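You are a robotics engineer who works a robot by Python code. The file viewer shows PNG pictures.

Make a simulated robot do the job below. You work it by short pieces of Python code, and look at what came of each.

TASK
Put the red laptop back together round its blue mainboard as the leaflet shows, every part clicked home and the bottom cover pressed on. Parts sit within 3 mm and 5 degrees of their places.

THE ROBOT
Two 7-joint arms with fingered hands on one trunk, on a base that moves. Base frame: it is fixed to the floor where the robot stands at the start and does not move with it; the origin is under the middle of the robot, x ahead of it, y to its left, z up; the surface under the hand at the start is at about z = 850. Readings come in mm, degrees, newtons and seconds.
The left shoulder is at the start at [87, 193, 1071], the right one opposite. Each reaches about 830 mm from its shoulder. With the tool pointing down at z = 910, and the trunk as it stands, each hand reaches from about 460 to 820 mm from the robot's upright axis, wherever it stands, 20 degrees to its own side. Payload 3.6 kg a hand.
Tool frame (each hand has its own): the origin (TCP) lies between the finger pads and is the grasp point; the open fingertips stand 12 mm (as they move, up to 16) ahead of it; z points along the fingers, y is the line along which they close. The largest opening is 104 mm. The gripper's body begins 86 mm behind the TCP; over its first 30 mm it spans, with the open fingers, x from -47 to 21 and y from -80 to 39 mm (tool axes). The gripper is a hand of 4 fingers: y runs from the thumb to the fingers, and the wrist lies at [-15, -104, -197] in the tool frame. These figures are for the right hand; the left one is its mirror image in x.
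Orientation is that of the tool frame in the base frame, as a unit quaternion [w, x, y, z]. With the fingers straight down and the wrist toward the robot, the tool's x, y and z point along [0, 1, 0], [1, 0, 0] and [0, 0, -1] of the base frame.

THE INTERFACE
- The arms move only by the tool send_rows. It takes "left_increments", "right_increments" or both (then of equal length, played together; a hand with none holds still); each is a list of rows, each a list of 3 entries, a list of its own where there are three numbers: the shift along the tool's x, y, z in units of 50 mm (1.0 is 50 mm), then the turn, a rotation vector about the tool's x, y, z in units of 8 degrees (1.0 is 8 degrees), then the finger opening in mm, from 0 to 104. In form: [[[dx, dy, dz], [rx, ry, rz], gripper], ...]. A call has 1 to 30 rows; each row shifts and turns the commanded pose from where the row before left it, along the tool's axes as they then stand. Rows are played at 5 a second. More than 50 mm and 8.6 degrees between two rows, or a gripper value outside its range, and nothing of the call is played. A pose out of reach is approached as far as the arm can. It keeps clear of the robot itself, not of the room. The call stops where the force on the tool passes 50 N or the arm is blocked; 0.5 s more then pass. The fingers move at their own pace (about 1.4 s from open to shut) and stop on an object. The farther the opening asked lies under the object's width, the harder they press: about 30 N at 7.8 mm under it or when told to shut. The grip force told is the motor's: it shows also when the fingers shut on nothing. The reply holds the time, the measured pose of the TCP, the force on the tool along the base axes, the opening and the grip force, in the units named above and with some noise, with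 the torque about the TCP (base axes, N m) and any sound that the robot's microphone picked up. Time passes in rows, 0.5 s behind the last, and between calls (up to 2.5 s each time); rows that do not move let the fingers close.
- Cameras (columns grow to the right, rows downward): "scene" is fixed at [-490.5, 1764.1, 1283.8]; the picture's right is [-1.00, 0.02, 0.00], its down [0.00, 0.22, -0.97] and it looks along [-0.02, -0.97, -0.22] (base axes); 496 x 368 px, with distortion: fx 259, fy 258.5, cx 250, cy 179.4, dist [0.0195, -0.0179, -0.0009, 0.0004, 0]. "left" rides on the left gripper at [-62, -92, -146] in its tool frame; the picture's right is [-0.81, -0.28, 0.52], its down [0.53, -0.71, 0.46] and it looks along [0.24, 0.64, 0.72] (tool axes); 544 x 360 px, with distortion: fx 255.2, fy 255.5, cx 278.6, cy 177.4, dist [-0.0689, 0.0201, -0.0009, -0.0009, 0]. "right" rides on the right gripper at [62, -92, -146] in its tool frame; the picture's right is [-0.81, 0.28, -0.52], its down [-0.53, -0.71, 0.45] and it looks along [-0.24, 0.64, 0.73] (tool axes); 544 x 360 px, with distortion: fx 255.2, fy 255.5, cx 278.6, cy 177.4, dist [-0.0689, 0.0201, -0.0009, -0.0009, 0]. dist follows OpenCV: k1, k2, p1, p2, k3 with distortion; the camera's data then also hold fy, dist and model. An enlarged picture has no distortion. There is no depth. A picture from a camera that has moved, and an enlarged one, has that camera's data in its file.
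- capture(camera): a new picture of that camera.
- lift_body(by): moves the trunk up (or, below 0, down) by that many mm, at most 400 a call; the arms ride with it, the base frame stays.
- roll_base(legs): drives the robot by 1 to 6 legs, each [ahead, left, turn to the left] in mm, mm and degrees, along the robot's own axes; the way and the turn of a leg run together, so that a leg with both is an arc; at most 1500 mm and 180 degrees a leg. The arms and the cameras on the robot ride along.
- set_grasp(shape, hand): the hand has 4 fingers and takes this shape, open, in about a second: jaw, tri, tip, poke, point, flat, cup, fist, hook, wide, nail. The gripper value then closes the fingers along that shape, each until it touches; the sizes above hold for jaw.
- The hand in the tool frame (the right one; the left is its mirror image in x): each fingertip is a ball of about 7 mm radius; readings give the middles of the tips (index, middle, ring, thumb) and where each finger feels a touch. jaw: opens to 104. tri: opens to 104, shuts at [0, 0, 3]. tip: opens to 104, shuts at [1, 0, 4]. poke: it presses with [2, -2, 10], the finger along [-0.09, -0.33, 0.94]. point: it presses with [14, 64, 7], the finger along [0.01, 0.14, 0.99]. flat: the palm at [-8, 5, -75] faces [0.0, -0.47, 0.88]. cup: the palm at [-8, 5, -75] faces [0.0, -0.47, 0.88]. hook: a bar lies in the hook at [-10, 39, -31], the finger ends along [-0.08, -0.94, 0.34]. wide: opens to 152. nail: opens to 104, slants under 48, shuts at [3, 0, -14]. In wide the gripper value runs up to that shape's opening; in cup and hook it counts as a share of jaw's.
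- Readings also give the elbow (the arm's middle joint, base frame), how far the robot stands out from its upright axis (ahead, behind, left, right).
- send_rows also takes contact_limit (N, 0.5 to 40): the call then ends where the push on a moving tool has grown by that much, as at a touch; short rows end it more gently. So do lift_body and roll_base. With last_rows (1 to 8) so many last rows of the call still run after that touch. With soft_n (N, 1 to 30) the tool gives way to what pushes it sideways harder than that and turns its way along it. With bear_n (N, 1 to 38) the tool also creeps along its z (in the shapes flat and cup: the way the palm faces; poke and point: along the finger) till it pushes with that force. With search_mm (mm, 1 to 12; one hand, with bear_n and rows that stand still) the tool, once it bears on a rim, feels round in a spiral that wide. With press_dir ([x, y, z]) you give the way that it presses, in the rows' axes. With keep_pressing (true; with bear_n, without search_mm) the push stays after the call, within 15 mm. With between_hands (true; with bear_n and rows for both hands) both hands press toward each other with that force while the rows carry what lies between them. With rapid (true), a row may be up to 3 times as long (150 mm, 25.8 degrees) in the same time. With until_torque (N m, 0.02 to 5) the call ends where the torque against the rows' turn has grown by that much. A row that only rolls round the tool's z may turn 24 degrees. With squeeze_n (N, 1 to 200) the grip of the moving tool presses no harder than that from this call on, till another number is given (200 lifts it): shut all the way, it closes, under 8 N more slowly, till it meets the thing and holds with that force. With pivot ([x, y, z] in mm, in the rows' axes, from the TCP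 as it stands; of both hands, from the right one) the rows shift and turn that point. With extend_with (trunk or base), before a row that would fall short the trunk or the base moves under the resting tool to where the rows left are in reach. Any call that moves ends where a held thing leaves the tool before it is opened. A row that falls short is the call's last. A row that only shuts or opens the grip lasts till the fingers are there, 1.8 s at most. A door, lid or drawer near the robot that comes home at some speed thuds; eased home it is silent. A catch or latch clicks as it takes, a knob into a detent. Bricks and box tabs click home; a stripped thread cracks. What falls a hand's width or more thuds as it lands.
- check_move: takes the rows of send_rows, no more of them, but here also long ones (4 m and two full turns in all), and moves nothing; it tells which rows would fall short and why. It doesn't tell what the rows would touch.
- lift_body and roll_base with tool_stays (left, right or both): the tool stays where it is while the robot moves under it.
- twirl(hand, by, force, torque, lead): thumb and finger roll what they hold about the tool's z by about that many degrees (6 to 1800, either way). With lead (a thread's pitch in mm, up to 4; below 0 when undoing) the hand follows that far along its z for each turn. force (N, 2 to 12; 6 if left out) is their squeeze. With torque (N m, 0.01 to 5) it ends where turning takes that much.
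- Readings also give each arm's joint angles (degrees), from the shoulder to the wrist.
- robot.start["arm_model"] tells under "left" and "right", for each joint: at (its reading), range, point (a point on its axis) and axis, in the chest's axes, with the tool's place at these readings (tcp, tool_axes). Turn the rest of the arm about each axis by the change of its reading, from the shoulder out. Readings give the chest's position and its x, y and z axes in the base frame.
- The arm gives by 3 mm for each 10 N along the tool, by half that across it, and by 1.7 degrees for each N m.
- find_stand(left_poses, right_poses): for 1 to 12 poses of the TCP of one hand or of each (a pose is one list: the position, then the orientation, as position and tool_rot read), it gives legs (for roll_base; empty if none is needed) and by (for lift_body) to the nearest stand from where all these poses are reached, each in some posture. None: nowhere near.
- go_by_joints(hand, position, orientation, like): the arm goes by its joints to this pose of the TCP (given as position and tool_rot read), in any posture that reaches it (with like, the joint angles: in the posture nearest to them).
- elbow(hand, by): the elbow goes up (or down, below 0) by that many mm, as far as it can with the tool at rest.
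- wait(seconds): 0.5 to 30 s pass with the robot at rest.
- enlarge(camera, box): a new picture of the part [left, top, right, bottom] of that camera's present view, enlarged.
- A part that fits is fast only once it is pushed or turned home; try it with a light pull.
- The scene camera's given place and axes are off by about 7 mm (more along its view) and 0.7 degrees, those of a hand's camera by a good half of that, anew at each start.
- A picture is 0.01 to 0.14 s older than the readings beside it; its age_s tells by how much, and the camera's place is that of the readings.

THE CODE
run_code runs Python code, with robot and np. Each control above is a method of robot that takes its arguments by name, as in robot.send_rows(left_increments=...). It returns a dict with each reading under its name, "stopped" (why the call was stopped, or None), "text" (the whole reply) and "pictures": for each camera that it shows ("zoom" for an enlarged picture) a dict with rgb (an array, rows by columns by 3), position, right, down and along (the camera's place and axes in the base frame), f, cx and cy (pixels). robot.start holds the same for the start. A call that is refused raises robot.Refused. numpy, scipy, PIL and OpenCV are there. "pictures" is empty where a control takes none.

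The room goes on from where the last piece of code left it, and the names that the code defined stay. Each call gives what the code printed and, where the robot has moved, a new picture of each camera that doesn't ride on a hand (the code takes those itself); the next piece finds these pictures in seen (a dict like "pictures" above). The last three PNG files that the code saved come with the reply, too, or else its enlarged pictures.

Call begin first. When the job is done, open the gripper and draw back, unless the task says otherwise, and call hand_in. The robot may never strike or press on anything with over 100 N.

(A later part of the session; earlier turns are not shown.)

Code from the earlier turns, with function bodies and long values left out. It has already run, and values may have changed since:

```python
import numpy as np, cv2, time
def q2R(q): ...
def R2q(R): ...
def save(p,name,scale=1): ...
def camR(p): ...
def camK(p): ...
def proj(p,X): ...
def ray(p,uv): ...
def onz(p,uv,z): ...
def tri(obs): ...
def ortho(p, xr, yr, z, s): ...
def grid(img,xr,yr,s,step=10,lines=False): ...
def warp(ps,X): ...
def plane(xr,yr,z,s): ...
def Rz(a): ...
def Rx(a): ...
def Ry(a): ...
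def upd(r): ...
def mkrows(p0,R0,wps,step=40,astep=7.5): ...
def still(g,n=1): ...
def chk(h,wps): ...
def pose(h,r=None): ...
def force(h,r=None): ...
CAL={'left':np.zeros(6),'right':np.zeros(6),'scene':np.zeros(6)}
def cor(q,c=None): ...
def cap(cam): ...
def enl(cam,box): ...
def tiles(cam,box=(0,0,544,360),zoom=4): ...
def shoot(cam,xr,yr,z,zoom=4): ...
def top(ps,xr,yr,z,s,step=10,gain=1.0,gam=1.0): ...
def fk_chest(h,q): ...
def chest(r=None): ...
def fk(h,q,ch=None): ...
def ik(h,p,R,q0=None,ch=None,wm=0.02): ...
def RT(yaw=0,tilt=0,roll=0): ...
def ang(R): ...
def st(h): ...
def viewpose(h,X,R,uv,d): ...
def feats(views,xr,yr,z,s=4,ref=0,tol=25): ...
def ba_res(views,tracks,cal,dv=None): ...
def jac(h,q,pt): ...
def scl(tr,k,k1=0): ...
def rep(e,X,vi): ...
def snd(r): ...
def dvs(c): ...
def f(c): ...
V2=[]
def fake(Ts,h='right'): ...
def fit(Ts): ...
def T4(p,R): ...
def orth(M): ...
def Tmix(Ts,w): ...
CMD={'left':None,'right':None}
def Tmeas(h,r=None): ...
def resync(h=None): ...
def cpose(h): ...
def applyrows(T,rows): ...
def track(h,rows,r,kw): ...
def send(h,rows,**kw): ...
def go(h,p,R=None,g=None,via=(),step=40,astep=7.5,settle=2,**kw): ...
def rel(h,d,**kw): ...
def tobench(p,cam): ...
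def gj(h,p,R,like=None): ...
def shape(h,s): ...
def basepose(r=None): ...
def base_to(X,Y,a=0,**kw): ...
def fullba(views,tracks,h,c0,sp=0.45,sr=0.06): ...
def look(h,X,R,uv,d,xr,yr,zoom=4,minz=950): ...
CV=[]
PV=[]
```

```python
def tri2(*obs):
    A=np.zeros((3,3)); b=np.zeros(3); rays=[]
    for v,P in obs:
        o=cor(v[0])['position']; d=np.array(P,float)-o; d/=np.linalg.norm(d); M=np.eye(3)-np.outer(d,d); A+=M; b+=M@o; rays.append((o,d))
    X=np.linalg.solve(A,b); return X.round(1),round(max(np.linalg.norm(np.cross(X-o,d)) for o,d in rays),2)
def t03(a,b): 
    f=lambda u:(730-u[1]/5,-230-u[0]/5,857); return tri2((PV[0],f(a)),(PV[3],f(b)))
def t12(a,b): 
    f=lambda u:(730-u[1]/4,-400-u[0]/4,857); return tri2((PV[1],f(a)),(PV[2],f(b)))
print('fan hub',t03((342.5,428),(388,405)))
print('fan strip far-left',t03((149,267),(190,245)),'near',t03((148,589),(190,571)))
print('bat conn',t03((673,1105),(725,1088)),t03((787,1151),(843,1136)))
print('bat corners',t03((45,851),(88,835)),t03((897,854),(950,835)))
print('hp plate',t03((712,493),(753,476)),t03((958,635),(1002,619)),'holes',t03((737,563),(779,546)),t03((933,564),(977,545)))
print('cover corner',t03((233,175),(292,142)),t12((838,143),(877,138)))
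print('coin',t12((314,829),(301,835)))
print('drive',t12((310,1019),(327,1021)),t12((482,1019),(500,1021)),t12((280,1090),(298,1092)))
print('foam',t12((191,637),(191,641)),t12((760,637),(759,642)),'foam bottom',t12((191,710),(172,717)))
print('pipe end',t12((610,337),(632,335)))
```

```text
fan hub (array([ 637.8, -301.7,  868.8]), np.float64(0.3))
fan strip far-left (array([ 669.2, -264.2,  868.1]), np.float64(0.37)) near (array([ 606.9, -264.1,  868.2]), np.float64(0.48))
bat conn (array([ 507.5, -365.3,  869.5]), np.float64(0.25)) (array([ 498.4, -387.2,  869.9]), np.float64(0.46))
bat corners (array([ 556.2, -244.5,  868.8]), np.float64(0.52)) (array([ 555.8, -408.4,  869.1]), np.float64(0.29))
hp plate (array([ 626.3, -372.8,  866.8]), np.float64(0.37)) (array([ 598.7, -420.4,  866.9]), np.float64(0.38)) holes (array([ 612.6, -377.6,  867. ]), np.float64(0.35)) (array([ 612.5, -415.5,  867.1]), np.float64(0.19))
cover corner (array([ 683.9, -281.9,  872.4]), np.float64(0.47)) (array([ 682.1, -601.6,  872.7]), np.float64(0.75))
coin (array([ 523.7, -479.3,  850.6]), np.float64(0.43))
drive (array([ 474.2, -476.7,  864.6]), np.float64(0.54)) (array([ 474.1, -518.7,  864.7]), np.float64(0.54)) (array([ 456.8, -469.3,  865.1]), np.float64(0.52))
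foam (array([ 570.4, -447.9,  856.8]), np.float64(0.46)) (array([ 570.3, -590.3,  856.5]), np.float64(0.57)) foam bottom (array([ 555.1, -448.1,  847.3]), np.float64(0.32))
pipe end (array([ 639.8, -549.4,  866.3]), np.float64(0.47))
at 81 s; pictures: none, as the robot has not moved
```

```python
go('right',[380,-540,1080],RT(-10,10)); st('right')
Xb=np.array([417,-334,862.])
views=[(-35,0,0,(170,220),310),(-75,0,0,(170,220),300),(-40,-15,0,(200,130),340),(0,0,0,(170,230),300),(-10,15,0,(130,200),320),(25,0,0,(130,200),300),(0,-20,0,(170,120),330),(-20,5,15,(120,130),330),(-55,15,0,(140,150),330),(-100,0,0,(150,200),310)]
q=None; planL=[]
for yw,t,ro,uv,d in views:
    R=RT(yw,t,ro); p=viewpose('left',Xb,R,(557-uv[0],uv[1]),d); q,e,m=ik('left',p,R,q); print(p.round(),(yw,t,ro),round(e,1),round(m),q.round())
    if e<2 and p[2]>950 and m>5: planL.append((p,R))
```

```text
right p [ 380.3 -538.9 1081.3] ytr [-10.   10.1   0. ] open 103.6 gf 0.1 F [-1.1  0.7 -0.3] q [154, 88, -84, 102, 80, -81, 23]
[ 436. -267. 1004.] (-35, 0, 0) 0.0 20 [139.  -3. -85.  74.  77. -72.  46.]
[ 475. -298.  995.] (-75, 0, 0) 0.0 6 [136. -17. -84.  31. 110. -68. -28.]
[ 404. -199. 1002.] (-40, -15, 0) 0.0 25 [145.   3. -91.  76.  98. -77.  34.]
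[ 406. -274.  998.] (0, 0, 0) 0.0 11 [145. -12. -90.  73.  74. -89.  86.]
[ 376. -213.  999.] (-10, 15, 0) 0.0 25 [145.   4. -91. 108.  58. -89.  96.]
[ 356. -243.  992.] (25, 0, 0) 0.0 9 [153. -14. -96.  80.  87. -99. 115.]
[ 347. -207.  999.] (0, -20, 0) 0.0 23 [147.  -0. -89.  83.  95. -92.  84.]
[ 376. -186. 1013.] (-20, 5, 15) 0.0 23 [147.   3. -89. 101.  69. -92.  73.]
[ 468. -171.  969.] (-55, 15, 0) 0.0 44 [126.  24. -81.  94.  76. -50.  20.]
[ 515. -321.  999.] (-100, 0, 0) 47.4 0 [136. -23. -90.  15. 129. -69. -63.]
at 84 s; pictures: scene
```

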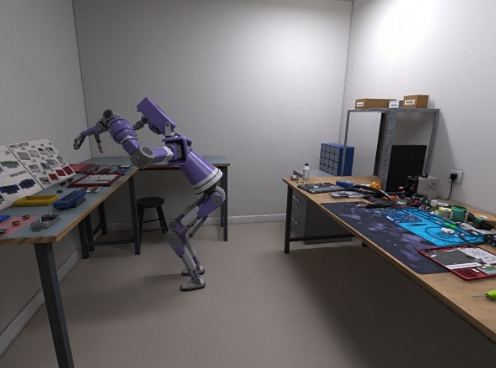

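```python
base_to(-110,-230)
VL=[]
go('left',[420,-150,1050],RT(-20,0))
for p,R in planL+planL[:4][::-1]:
    r=go('left',p,R,settle=3)
    if r['stopped']: break
    VL.append(shoot('left',(355,480),(-430,-235),863,4))
st('left')
trl=feats(VL,(350,485),(-435,-230),863,ref=0)
e,X,vi=ba_res(VL,trl,CAL); zm=np.median(X[:,2]); trl=[t for t,x in zip(trl,X) if abs(x[2]-zm)<4 and len(t)>8]; trl=trl[::max(1,len(trl)//60)]; print(len(trl))
c,X,dd=fullba(VL,trl,'left',np.zeros(6)); CAL['left']=c
print(np.linalg.lstsq(np.c_[X[:,0]-417,X[:,1]+334,np.ones(len(X))],X[:,2],rcond=None)[0])
save(np.vstack([top(VL[0],(355,475),(-430,-230),862.7,5,10),top(V2[3],(355,475),(-430,-230),862.7,5,10)]),'o.png')
```

```text
[] (array([-110.95848161, -229.36066655]), 0.0)
left p [ 435.7 -266.7 1004.7] ytr [-35.    0.1  -0.1] open 103.5 gf 0.0 F [-0.6  0.5  0.2] q [137, 25, -83, 99, 80, -72, 42]
66
cal [ 0.08 -3.83 -2.23 -0.17 -0.14  0.35] sd [0.61 0.6  0.71 0.09 0.09 0.11] rms 0.059 dv sd [0.22 0.35 0.28 0.02 0.01 0.06] X [ 416.8  -340.49  861.66]
[  0.00268816   0.00101214 861.6668603 ]
at 112 s; pictures: scene, o.png
```

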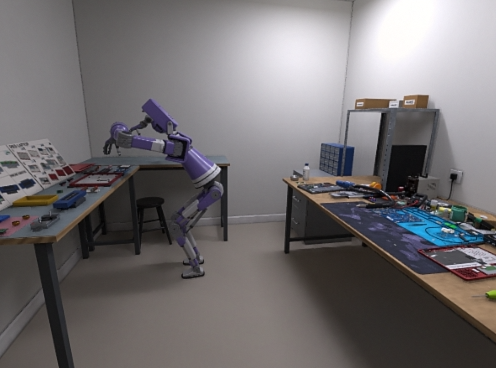

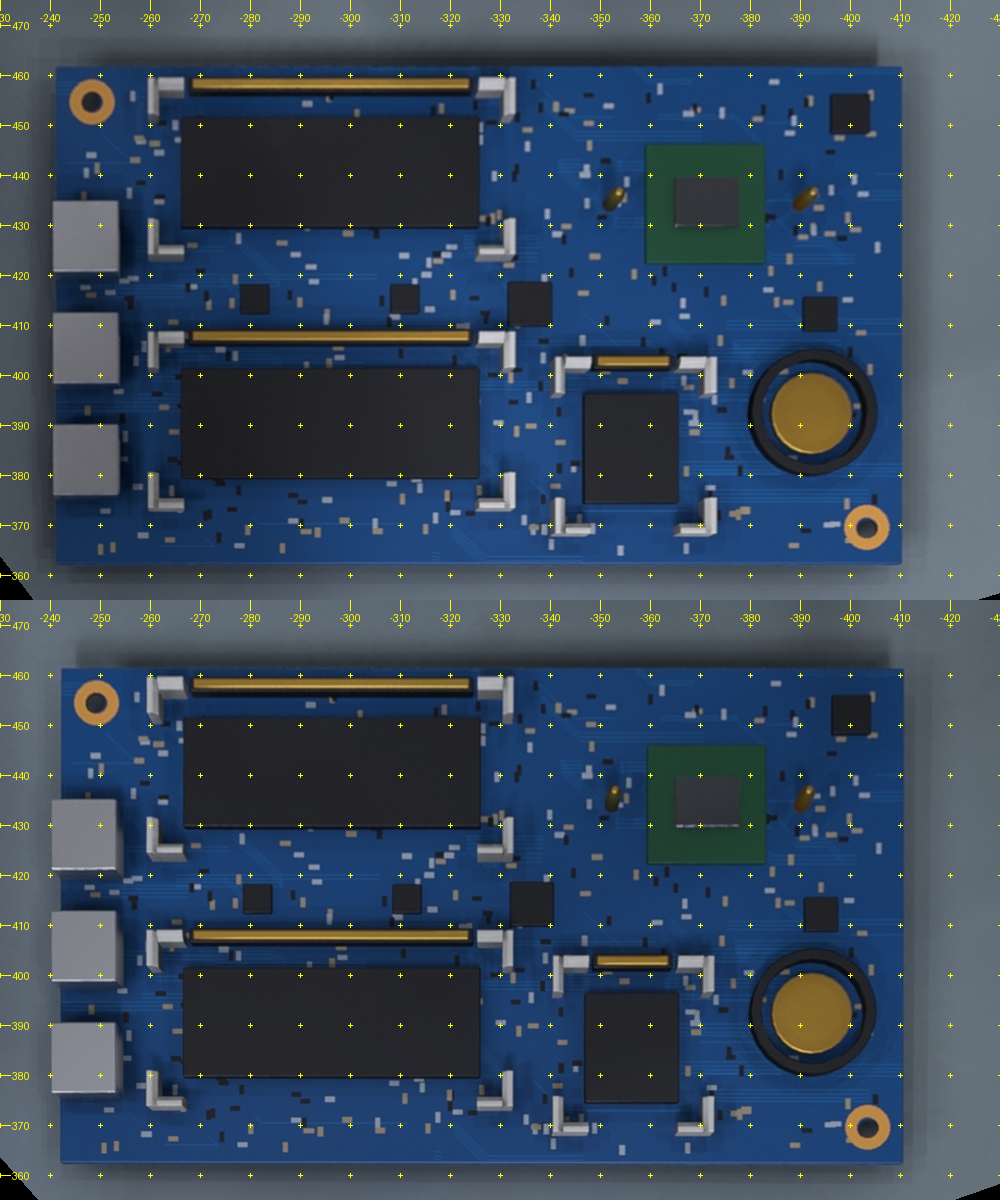

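```python
Xh=np.array([470,-430,1000.])
R=RT(-65,30); p=viewpose('left',Xh,R,(380,110),300); print(p,ik('left',p,R))
go('left',p,R); st('left')
go('right',Xh,RT(0,0)); st('right')
def side(ps,h,ax,ar,br,s,off=0,T=None,step=10):
    # picture in a plane of the tool frame: columns along -ax, rows along tool z
    T=CMD[h] if T is None else T
    H=int((br[1]-br[0])*s); W=int((ar[1]-ar[0])*s); gy,gx=np.mgrid[0:H,0:W]
    a=ar[1]-gx/s; b=br[0]+gy/s; L=np.zeros((H,W,3)); L[...,ax]=a; L[...,1-ax]=off; L[...,2]=b
    im=warp([cor(p) for p in ps],L@T[:3,:3].T+T[:3,3]); im=(255*(im/255.)**0.7).astype(np.uint8)
    return grid(im,(-br[1],-br[0]),ar,s,step)
def aim(cam,X,w):
    p=cap(cam); u=proj(p,np.array(X,float)); hh=w*360/544
    x=min(max(u[0]-w/2,0),544-w); y=min(max(u[1]-hh/2,0),360-hh)
    return enl(cam,[x,y,x+w,y+hh])
shape('right','nail')
ims=[]
for g in (70,45,30,16):
    r=send('right',still(g,4)); print(g,r['right_opening'],r['right_fingertips'])
    ims.append(side([aim('left',Xh+[0,0,10],170)],'right',1,(-65,65),(-55,25),5))
save(np.vstack([np.hstack(ims[:2]),np.hstack(ims[2:])]),'o.png'); save(cap('left'),'l.png',2)
```

```text
[ 526.36797911 -264.03550219 1011.76720615] (array([120.59071433,  32.03953336, -72.80020983,  82.17650261, 107.53295592, -40.75910956, -24.1060428 ]), np.float64(0.0011137747790585587), np.float64(49.4092856690296))
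left p [ 524.7 -263.5 1011.3] ytr [-64.9  29.8  -0.4] open 103.5 gf 0.0 F [ 0.5 -0.4  0. ] q [116, 31, -66, 82, 103, -44, -23]
right p [ 469.1 -431.5 1001.2] ytr [-0.4 -0.1  0.2] open 103.6 gf 0.1 F [0.2 0.7 0.2] q [140, 53, -87, 105, 74, -80, 53]
[] 103.5 [[-0.4, 58.1, 3.2], [-9.3, -3.1, -44.4], [-25.0, -6.8, -51.2], [0.1, -58.8, 1.4]]
70 70.3 [[0.4, 42.5, 3.9], [-8.7, -2.0, -46.5], [-24.7, -7.5, -55.2], [0.3, -42.5, 1.7]]
45 43.5 [[1.1, 29.5, -12.9], [-8.7, -2.0, -46.5], [-24.7, -7.5, -55.2], [0.8, -29.4, -14.0]]
30 29.4 [[1.6, 22.8, -14.4], [-9.4, -4.0, -47.2], [-24.7, -7.5, -55.2], [1.5, -23.3, -15.3]]
16 15.6 [[3.6, 15.9, -12.7], [-9.4, -4.0, -47.2], [-24.7, -7.5, -55.2], [3.0, -16.6, -14.5]]
at 123 s; pictures: scene, o.png, l.png
```

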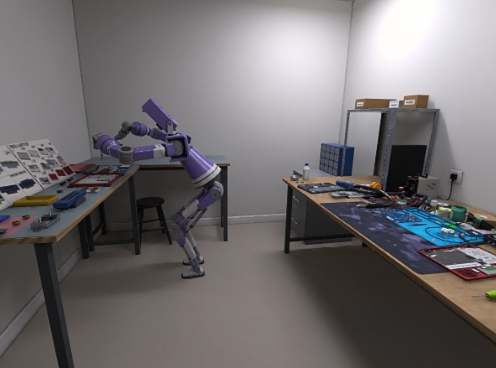

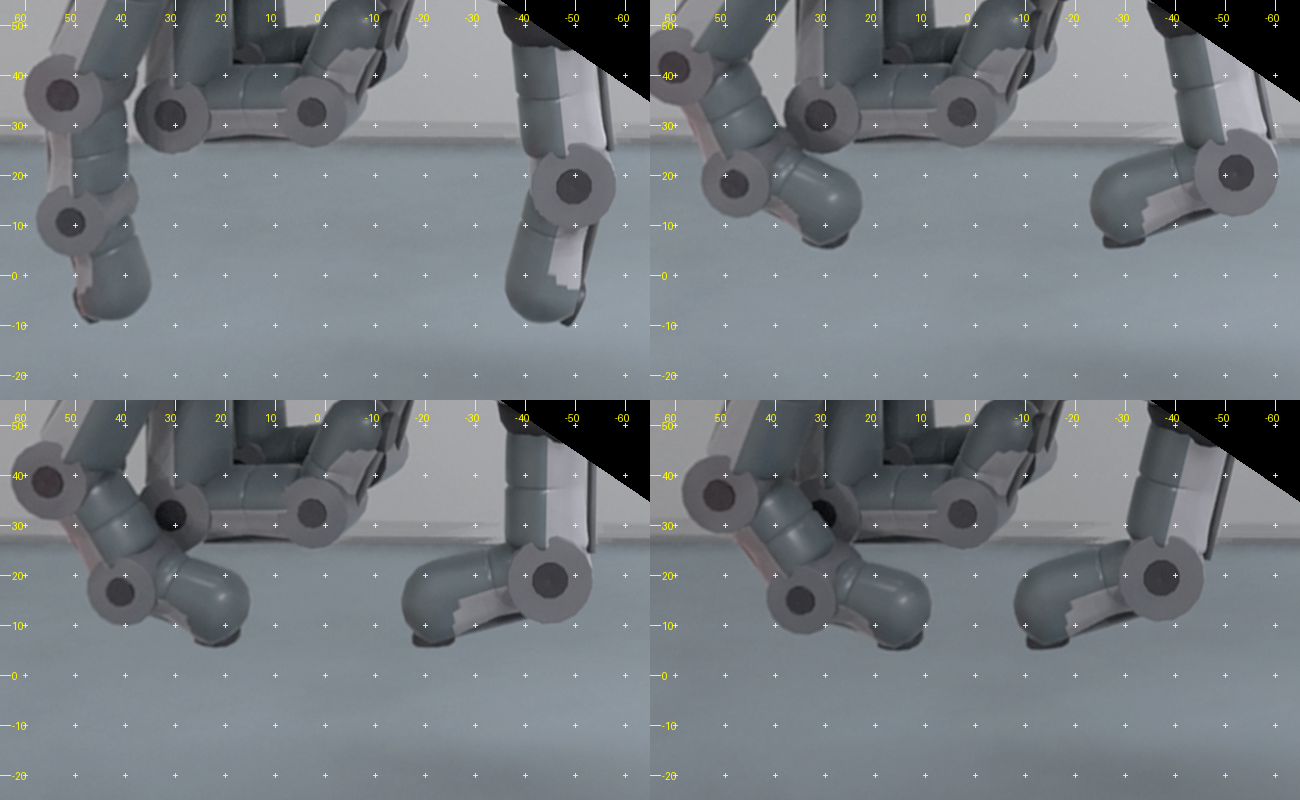

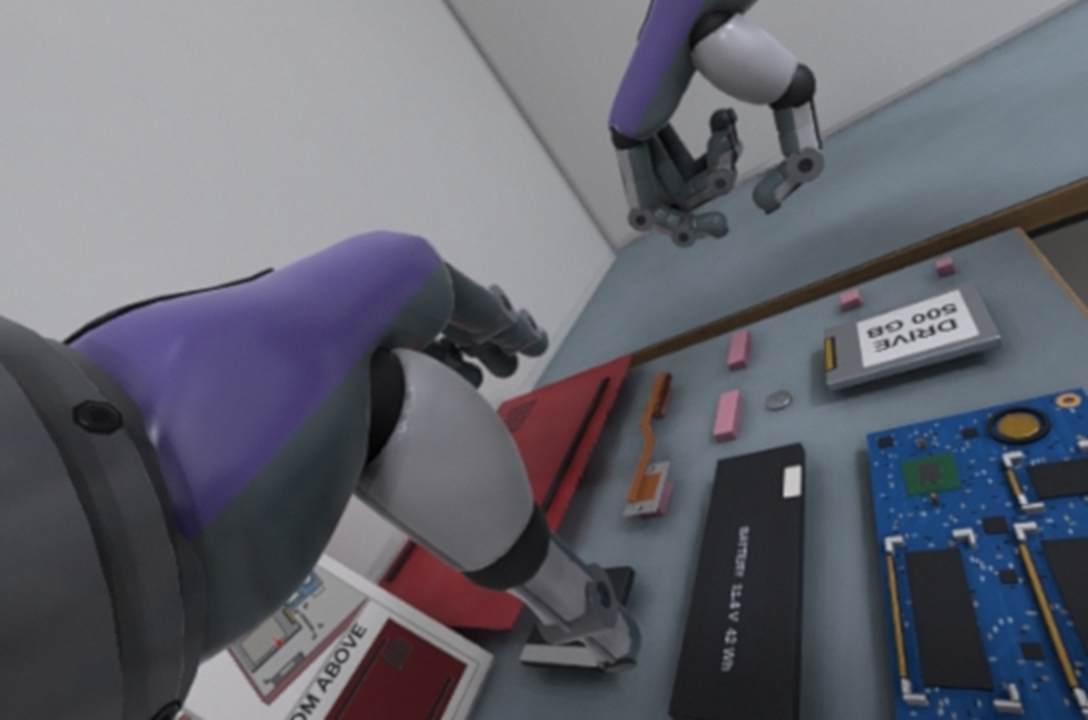

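```python
ims=[]
for sh,gs in (('tip',(60,30,5)),('jaw',(50,10)),('poke',(104,))):
    shape('right',sh)
    for g in gs:
        r=send('right',still(g,4)); print(sh,g,r['right_opening'],r['right_fingertips'])
        ims.append(side([aim('left',Xh+[0,0,10],170)],'right',1,(-60,60),(-55,25),4))
save(np.vstack([np.hstack(ims[:3]),np.hstack(ims[3:])]),'o.png')
shape('right','jaw')
go('right',[420,-600,1080],RT(0,10))
R=RT(-65,25); p=viewpose('left',[412,-330,862],R,(400,170),240); print(p,ik('left',p,R))
```

```text
[] 92.3 [[0.0, 55.9, 3.5], [-9.4, -4.0, -47.2], [-24.7, -7.5, -55.2], [1.3, -58.6, 1.8]]
tip 60 60.7 [[-0.6, 37.6, 4.4], [-9.4, -4.0, -47.2], [-24.7, -7.5, -55.2], [0.0, -37.7, 3.2]]
tip 30 30.8 [[-0.1, 22.1, 4.3], [-9.4, -4.0, -47.2], [-24.7, -7.5, -55.2], [-0.2, -22.7, 3.0]]
tip 5 4.8 [[1.0, 9.2, 4.4], [-9.4, -4.0, -47.2], [-24.7, -7.5, -55.2], [0.2, -9.8, 2.8]]
[] 100.6 [[5.0, 58.2, 3.3], [-11.0, 52.0, 3.5], [-28.1, 53.7, 1.2], [-0.1, -59.4, 1.1]]
jaw 50 49.7 [[6.6, 31.5, 3.9], [-11.5, 32.1, 4.8], [-26.3, 32.6, 0.0], [-0.2, -32.7, 3.1]]
jaw 10 10.6 [[6.0, 11.9, 4.2], [-11.2, 11.8, 3.5], [-27.1, 11.9, -0.5], [0.0, -13.5, 3.3]]
[] 0.3 [[2.6, 6.6, 5.2], [-8.3, -3.1, -43.3], [-24.7, -6.5, -48.9], [11.4, 0.0, -39.2]]
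poke 104 0.3 [[3.1, -0.9, 3.0], [-10.0, -3.3, -47.1], [-25.0, -7.3, -55.0], [5.7, -3.5, -40.7]]
[] 99.8 [[4.5, 56.4, 2.9], [-11.1, 57.5, 5.4], [-28.1, 52.5, 2.0], [0.0, -57.2, 2.1]]
[ 479.04287665 -246.42425405  907.7875261 ] (array([108.93094624,  38.67029873, -72.35525457,  95.96197401,  93.61509997, -38.17692117, -16.84426588]), np.float64(8.320398302022715e-05), np.float64(48.03802598593941))
at 139 s; pictures: scene, o.png
```

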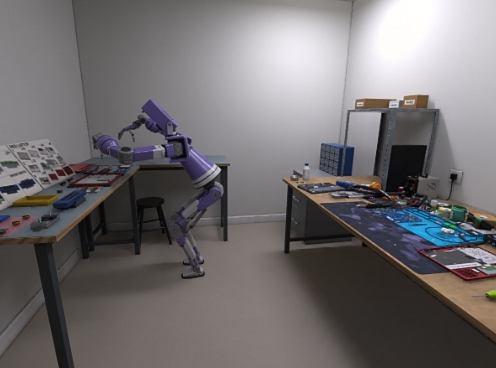

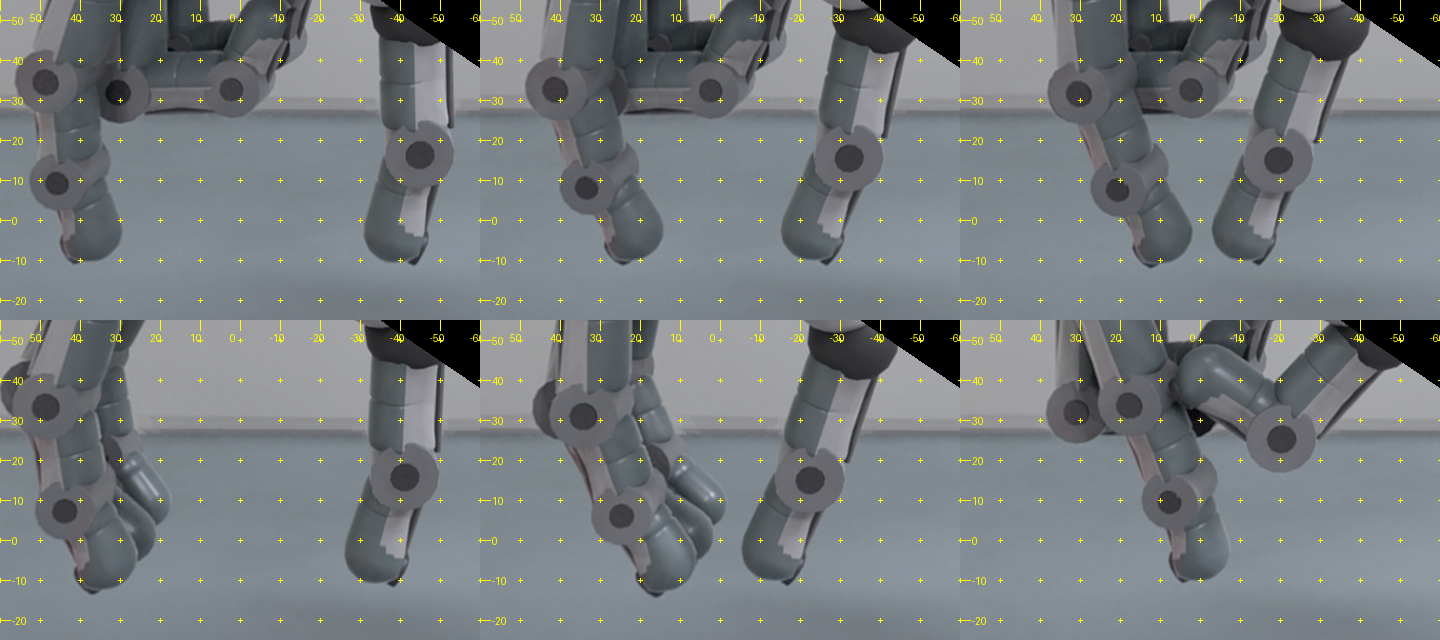

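```python
R=RT(-65,25); p=viewpose('left',[412,-330,862],R,(400,150),300); print(p)
go('left',p,R,settle=3); st('left')
BV1=shoot('left',(355,470),(-420,-235),863,6); print(cor(BV1[0])['position'])
save(top(BV1,(355,475),(-430,-230),862.2,7,10,gam=0.7),'o1.png')
save(aim('left',[400,-340,863],91),'z1.png',2.5)
save(aim('left',[410,-275,863],91),'z2.png',2.5)
```

```text
[ 472.82040492 -186.7785084   926.76943723]
left p [ 471.9 -185.5  925.4] ytr [-64.8  25.2   0. ] open 103.5 gf 0.0 F [ 0.2  0.1 -0.2] q [108, 47, -68, 98, 102, -42, -25]
[ 352.0282609   -81.88877498 1022.67625306]
at 146 s; pictures: scene, o1.png, z1.png, z2.png
```

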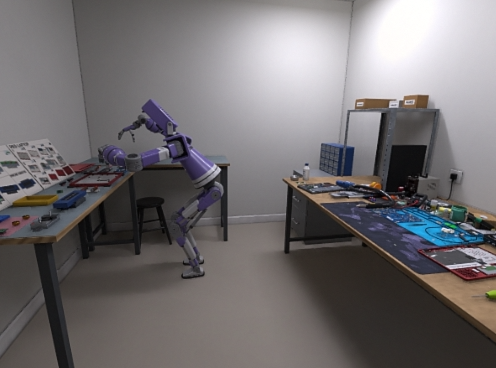

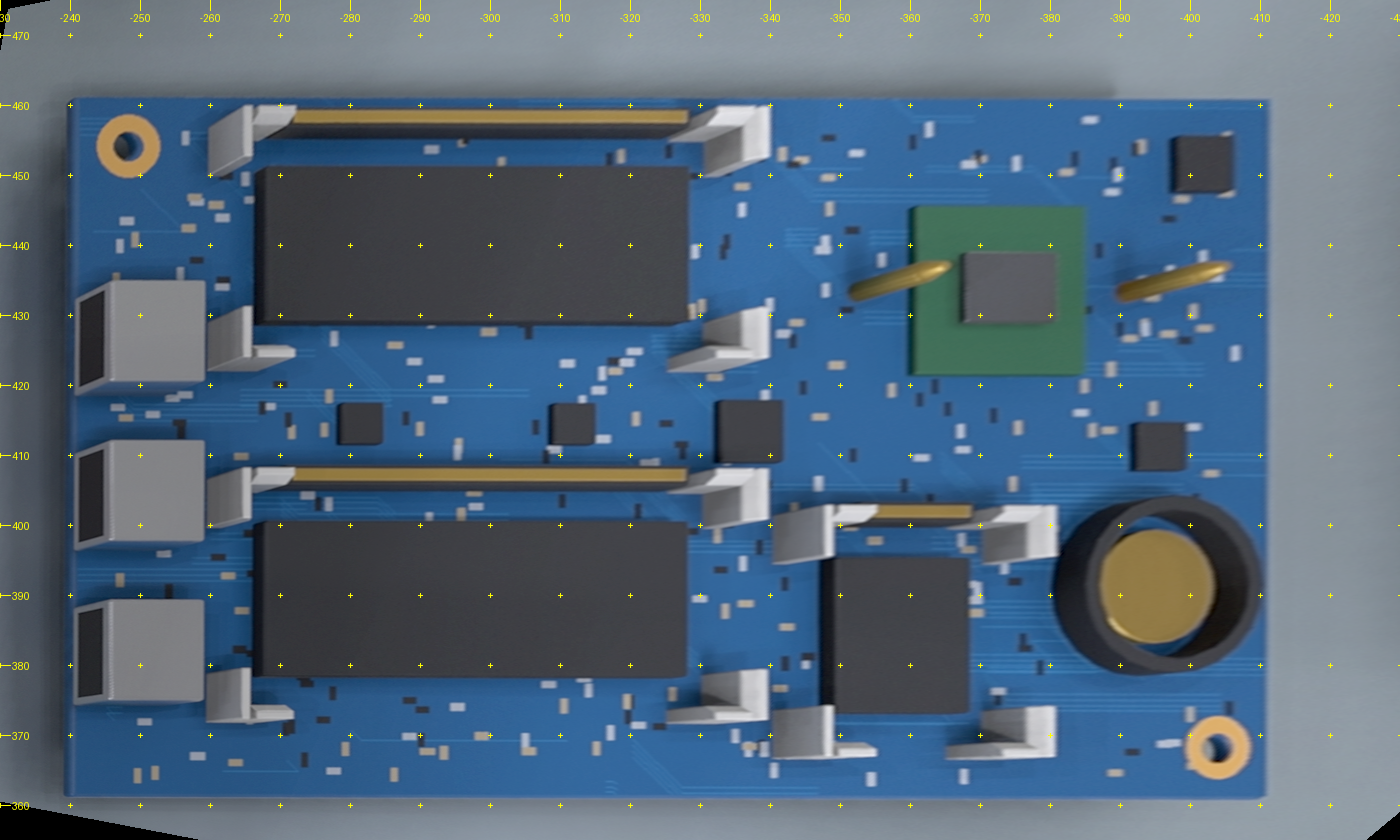

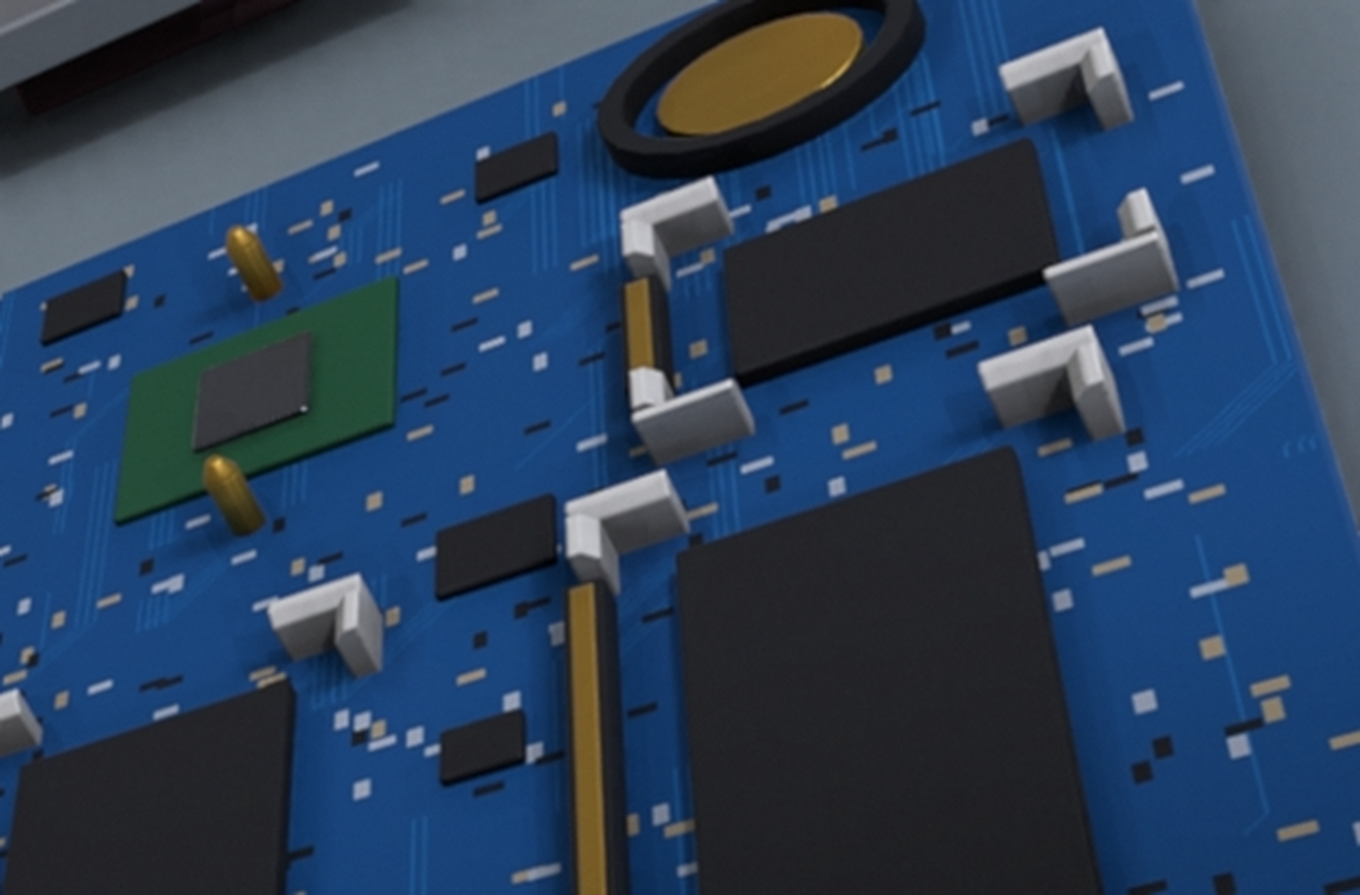

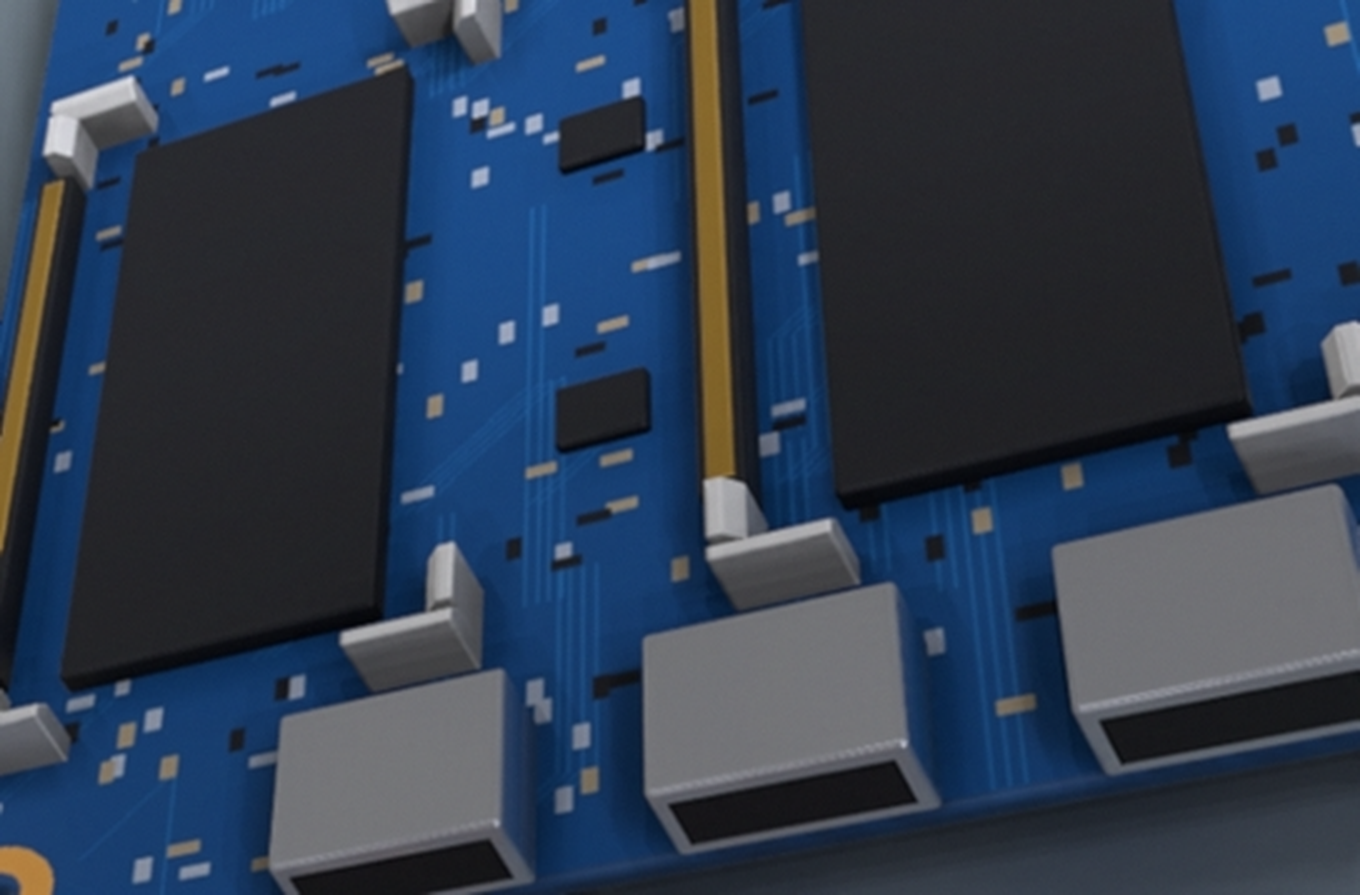

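```python
go('left',[440,-60,1030],RT(-30,0))
base_to(-20,-100); st('left'); st('right')
SV=[]
for X,R,uv,d,xr,yr in [([655,-30,860],RT(-20,-10),(400,210),310,(615,700),(-170,110)),([655,0,860],RT(-70,10),(400,170),310,(615,700),(-170,110)),([590,240,850],RT(0,-10),(390,220),320,(500,680),(130,380))]:
    SV.append(look('left',X,R,uv,d,xr,yr,zoom=5,minz=945))
for v in SV: print(v and cor(v[0])['position'].round(1))
save(np.vstack([top(v,(615,700),(-170,110),860,5,10,gam=0.7) for v in SV[:2]]),'o1.png')
save(top(SV[2],(500,680),(130,380),849,5,10,gam=0.7),'o2.png')
```

```text
[] (array([-19.03565874, -97.27946184]), 0.09999999999999964)
left p [ 532.3   69.4 1030.4] ytr [-30.    0.1   0.1] open 103.5 gf 0.0 F [-0.5 -0.4 -0.3] q [133, 54, -72, 104, 88, -78, 22]
right p [ 513.  -469.1 1078.8] ytr [ 0.4 10.3  0.1] open 96.8 gf 0.0 F [-0.4 -0.  -0.7] q [148, 78, -82, 106, 82, -77, 28]
look [ 683.   48. 1002.] ik 0.0 34
look [728. 109. 970.] ik 30.3 9
skip
look [ 591.  308. 1004.] ik 0.0 29
[ 601.5    9.1 1165. ]
None
[ 528.6  245.7 1166.4]
Traceback (most recent call last):
  File "code33", line 8, in <module>
    save(np.vstack([top(v,(615,700),(-170,110),860,5,10,gam=0.7) for v in SV[:2]]),'o1.png')
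                    ~~~^^^^^^^^^^^^^^^^^^^^^^^^^^^^^^^^^^^^^^^^^
TypeError: 'NoneType' object is not iterable
at 158 s; pictures: scene, 603_zoom.png, 604_zoom.png, 605_zoom.png
```

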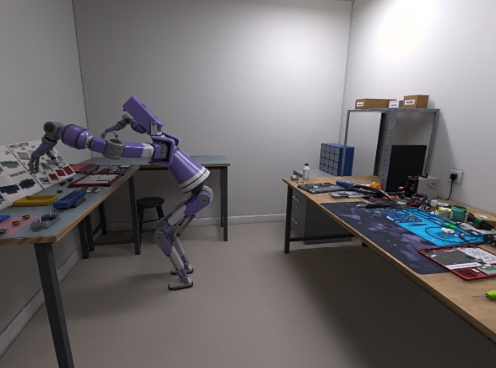

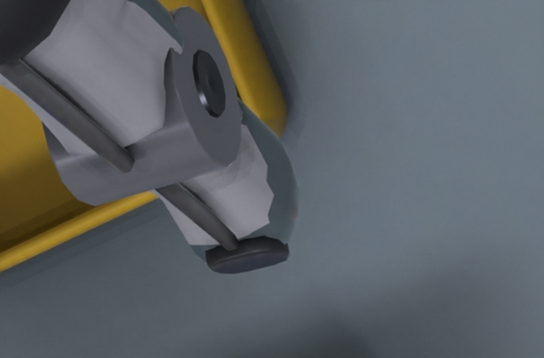

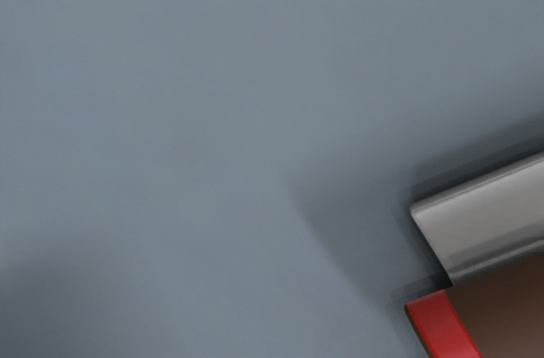

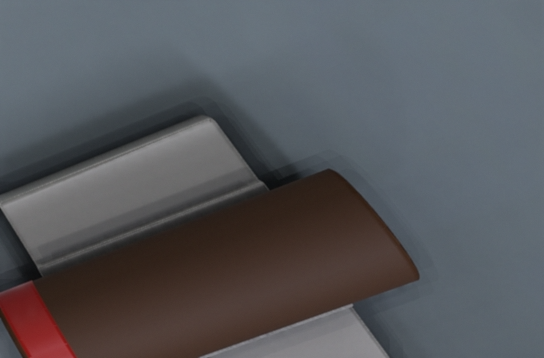

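```python
SV[1]=look('left',[655,-20,860],RT(-40,15),(360,140),320,(615,700),(-170,110),zoom=5,minz=930)
for v in SV: print(v and cor(v[0])['position'].round(1))
save(np.vstack([top(v,(615,700),(-170,110),860,5,10,gam=0.7) for v in SV[:2]]),'o1.png')
save(top(SV[2],(500,680),(130,380),849,5,10,gam=0.7),'o2.png')
```

```text
look [613. 133. 931.] ik 0.0 54
[ 601.5    9.1 1165. ]
[ 474.5  165.  1051.7]
[ 528.6  245.7 1166.4]
at 163 s; pictures: scene, o1.png, o2.png
```

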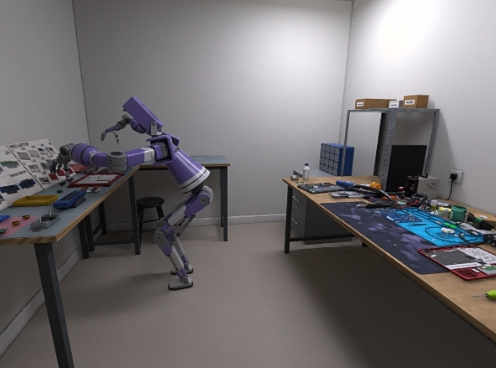

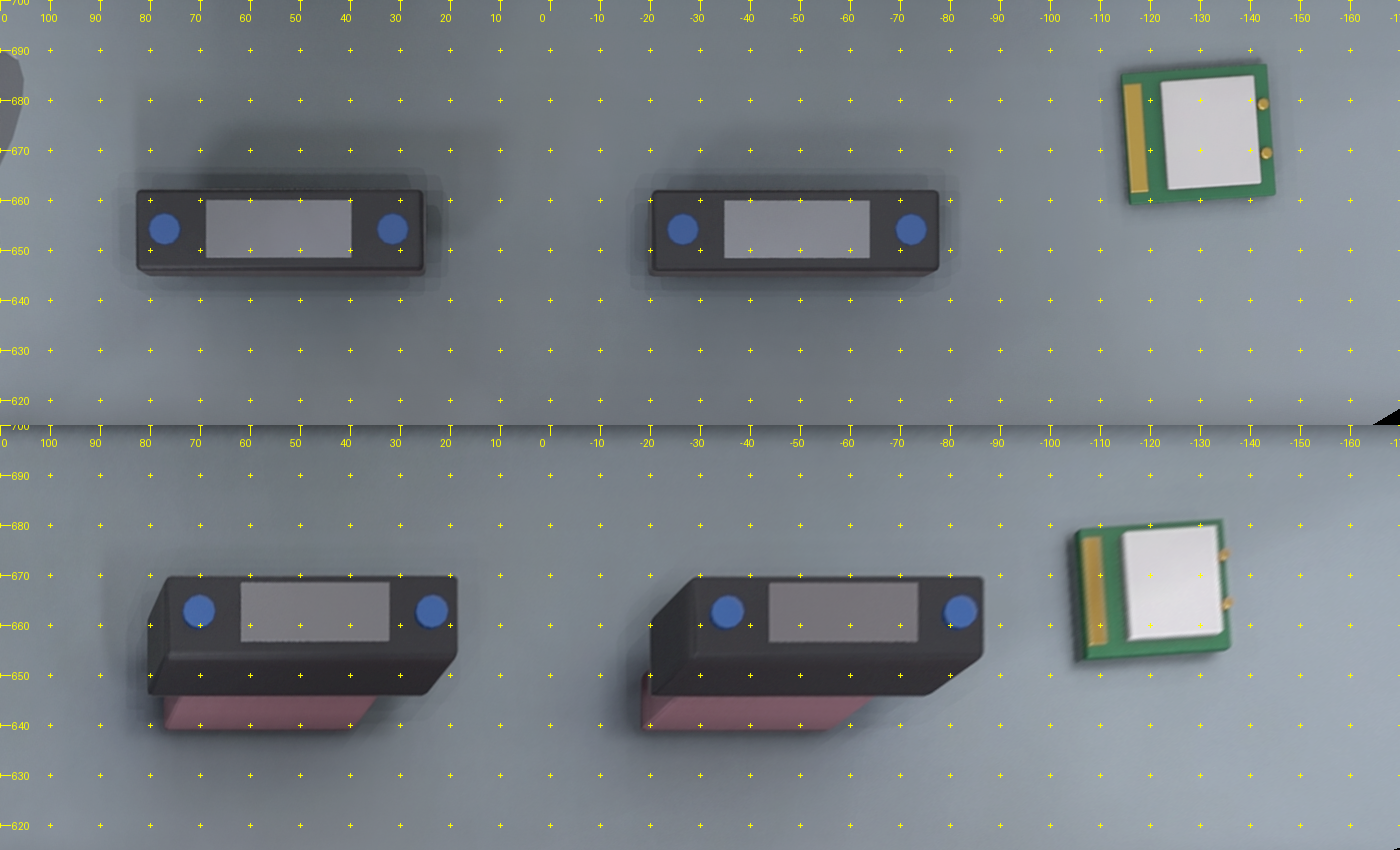

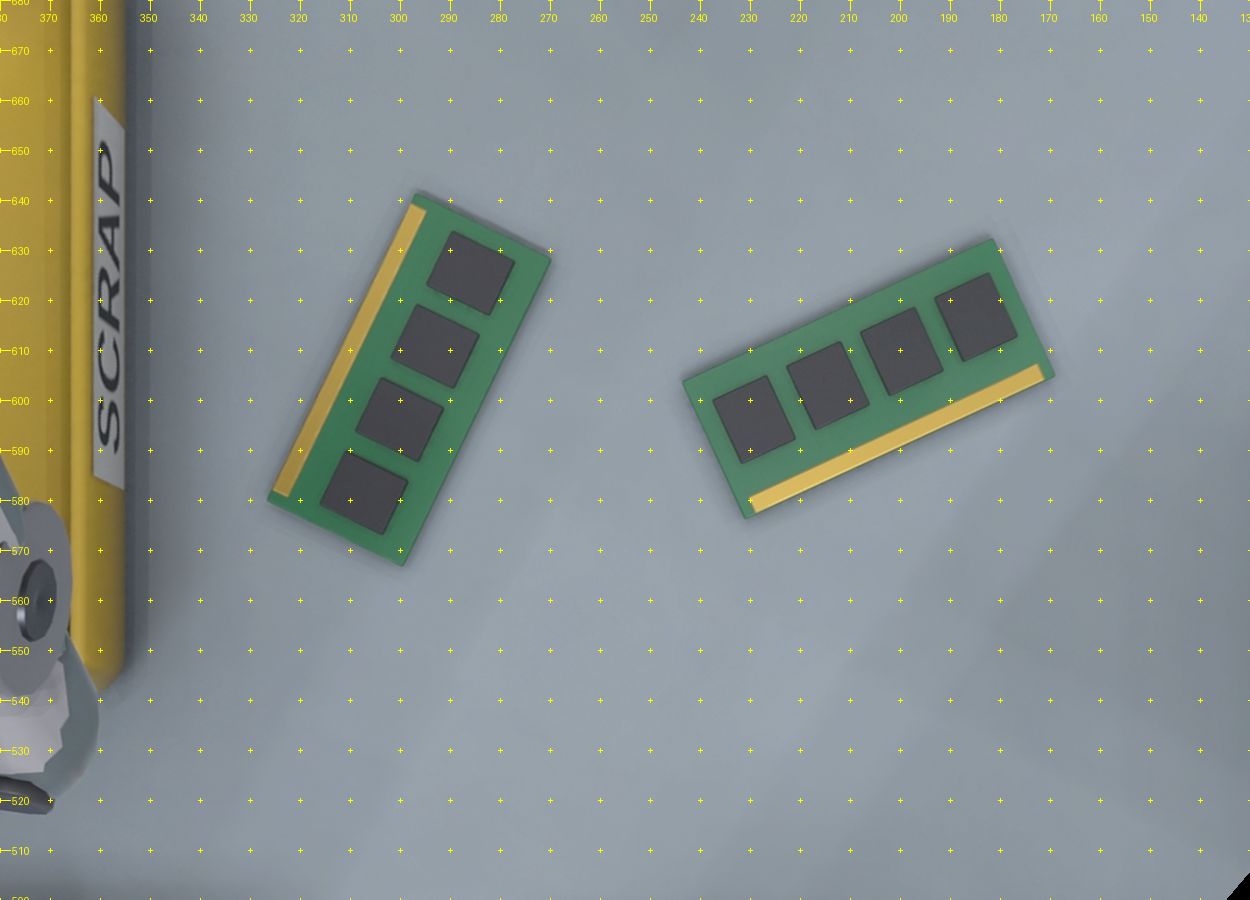

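```python
for a,b in (((654.2,77.2),(662.8,70.2)),((654.2,31.5),(662.8,23.6)),((654.2,-26.6),(662.8,-35.4)),((654.2,-72.2),(662.8,-82.1))):
    print(tri2((SV[0],a+(860,)),(SV[1],b+(860,))))
print('speaker bottom corner',tri2((SV[0],(645.3,80.3,860)),(SV[1],(646.1,80.4,860))))
print('wifi',tri2((SV[0],(700-74/5,110-1121/5,860)),(SV[1],(700-(529-425)/5,110-1076/5,860))),tri2((SV[0],(700-195/5,110-1275/5,860)),(SV[1],(700-(649-425)/5,110-1231/5,860))),tri2((SV[0],(700-82/5,110-1161/5,860)),(SV[1],(700-(532-425)/5,110-1122/5,860))))
shape('left','tip')
go('left',[500,100,1000],RT(-60,0))
KV=[]
for X,R,uv,d,xr,yr in [([390,58,859],RT(-90,0),(440,290),260,(365,420),(10,120)),([390,-150,859],RT(-90,0),(440,290),260,(365,420),(-210,-100))]:
    KV.append(look('left',X,R,uv,d,xr,yr,zoom=6,minz=930)); st('left')
for v in KV: print(v and cor(v[0])['position'].round(1))
save(np.vstack([top(KV[0],(365,415),(10,120),859,11,10,gam=0.6),top(KV[1],(365,415),(-210,-100),859,11,10,gam=0.6)]),'o1.png')
```

```text
(array([652.6,  75.1, 870.2]), np.float64(0.23))
(array([652.6,  30.9, 870.1]), np.float64(0.25))
(array([652.7, -25.2, 870. ]), np.float64(0.35))
(array([652.7, -69.3, 870.1]), np.float64(0.3))
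speaker bottom corner (array([645.4,  80.4, 860.5]), np.float64(0.29))
wifi (array([ 687.8, -117.3,  851.6]), np.float64(0.43)) (array([ 662.7, -149. ,  851.9]), np.float64(0.15)) (array([ 685.8, -125. ,  852.9]), np.float64(0.41))
[] 97.7 [[-0.3, 57.9, 1.8], [8.5, -4.2, -41.9], [24.6, -7.9, -51.5], [0.1, -59.0, 2.3]]
look [459.  -2. 971.] ik 0.0 37
left p [459.1  -1.6 971.1] ytr [-89.8   0.    0.2] open 97.7 gf 0.1 F [ 0.5 -0.1 -0.5] q [123, 48, -70, 103, 114, -78, -34]
look [ 459. -210.  971.] ik 0.0 40
left p [ 459.6 -207.7  970.1] ytr [-89.7   0.    0.2] open 97.7 gf 0.1 F [ 0.1 -0.4  0.4] q [128, 17, -76, 90, 103, -69, -16]
[ 393.6   89.  1120.5]
[ 394.1 -118.2 1119.7]
at 173 s; pictures: scene, o1.png
```

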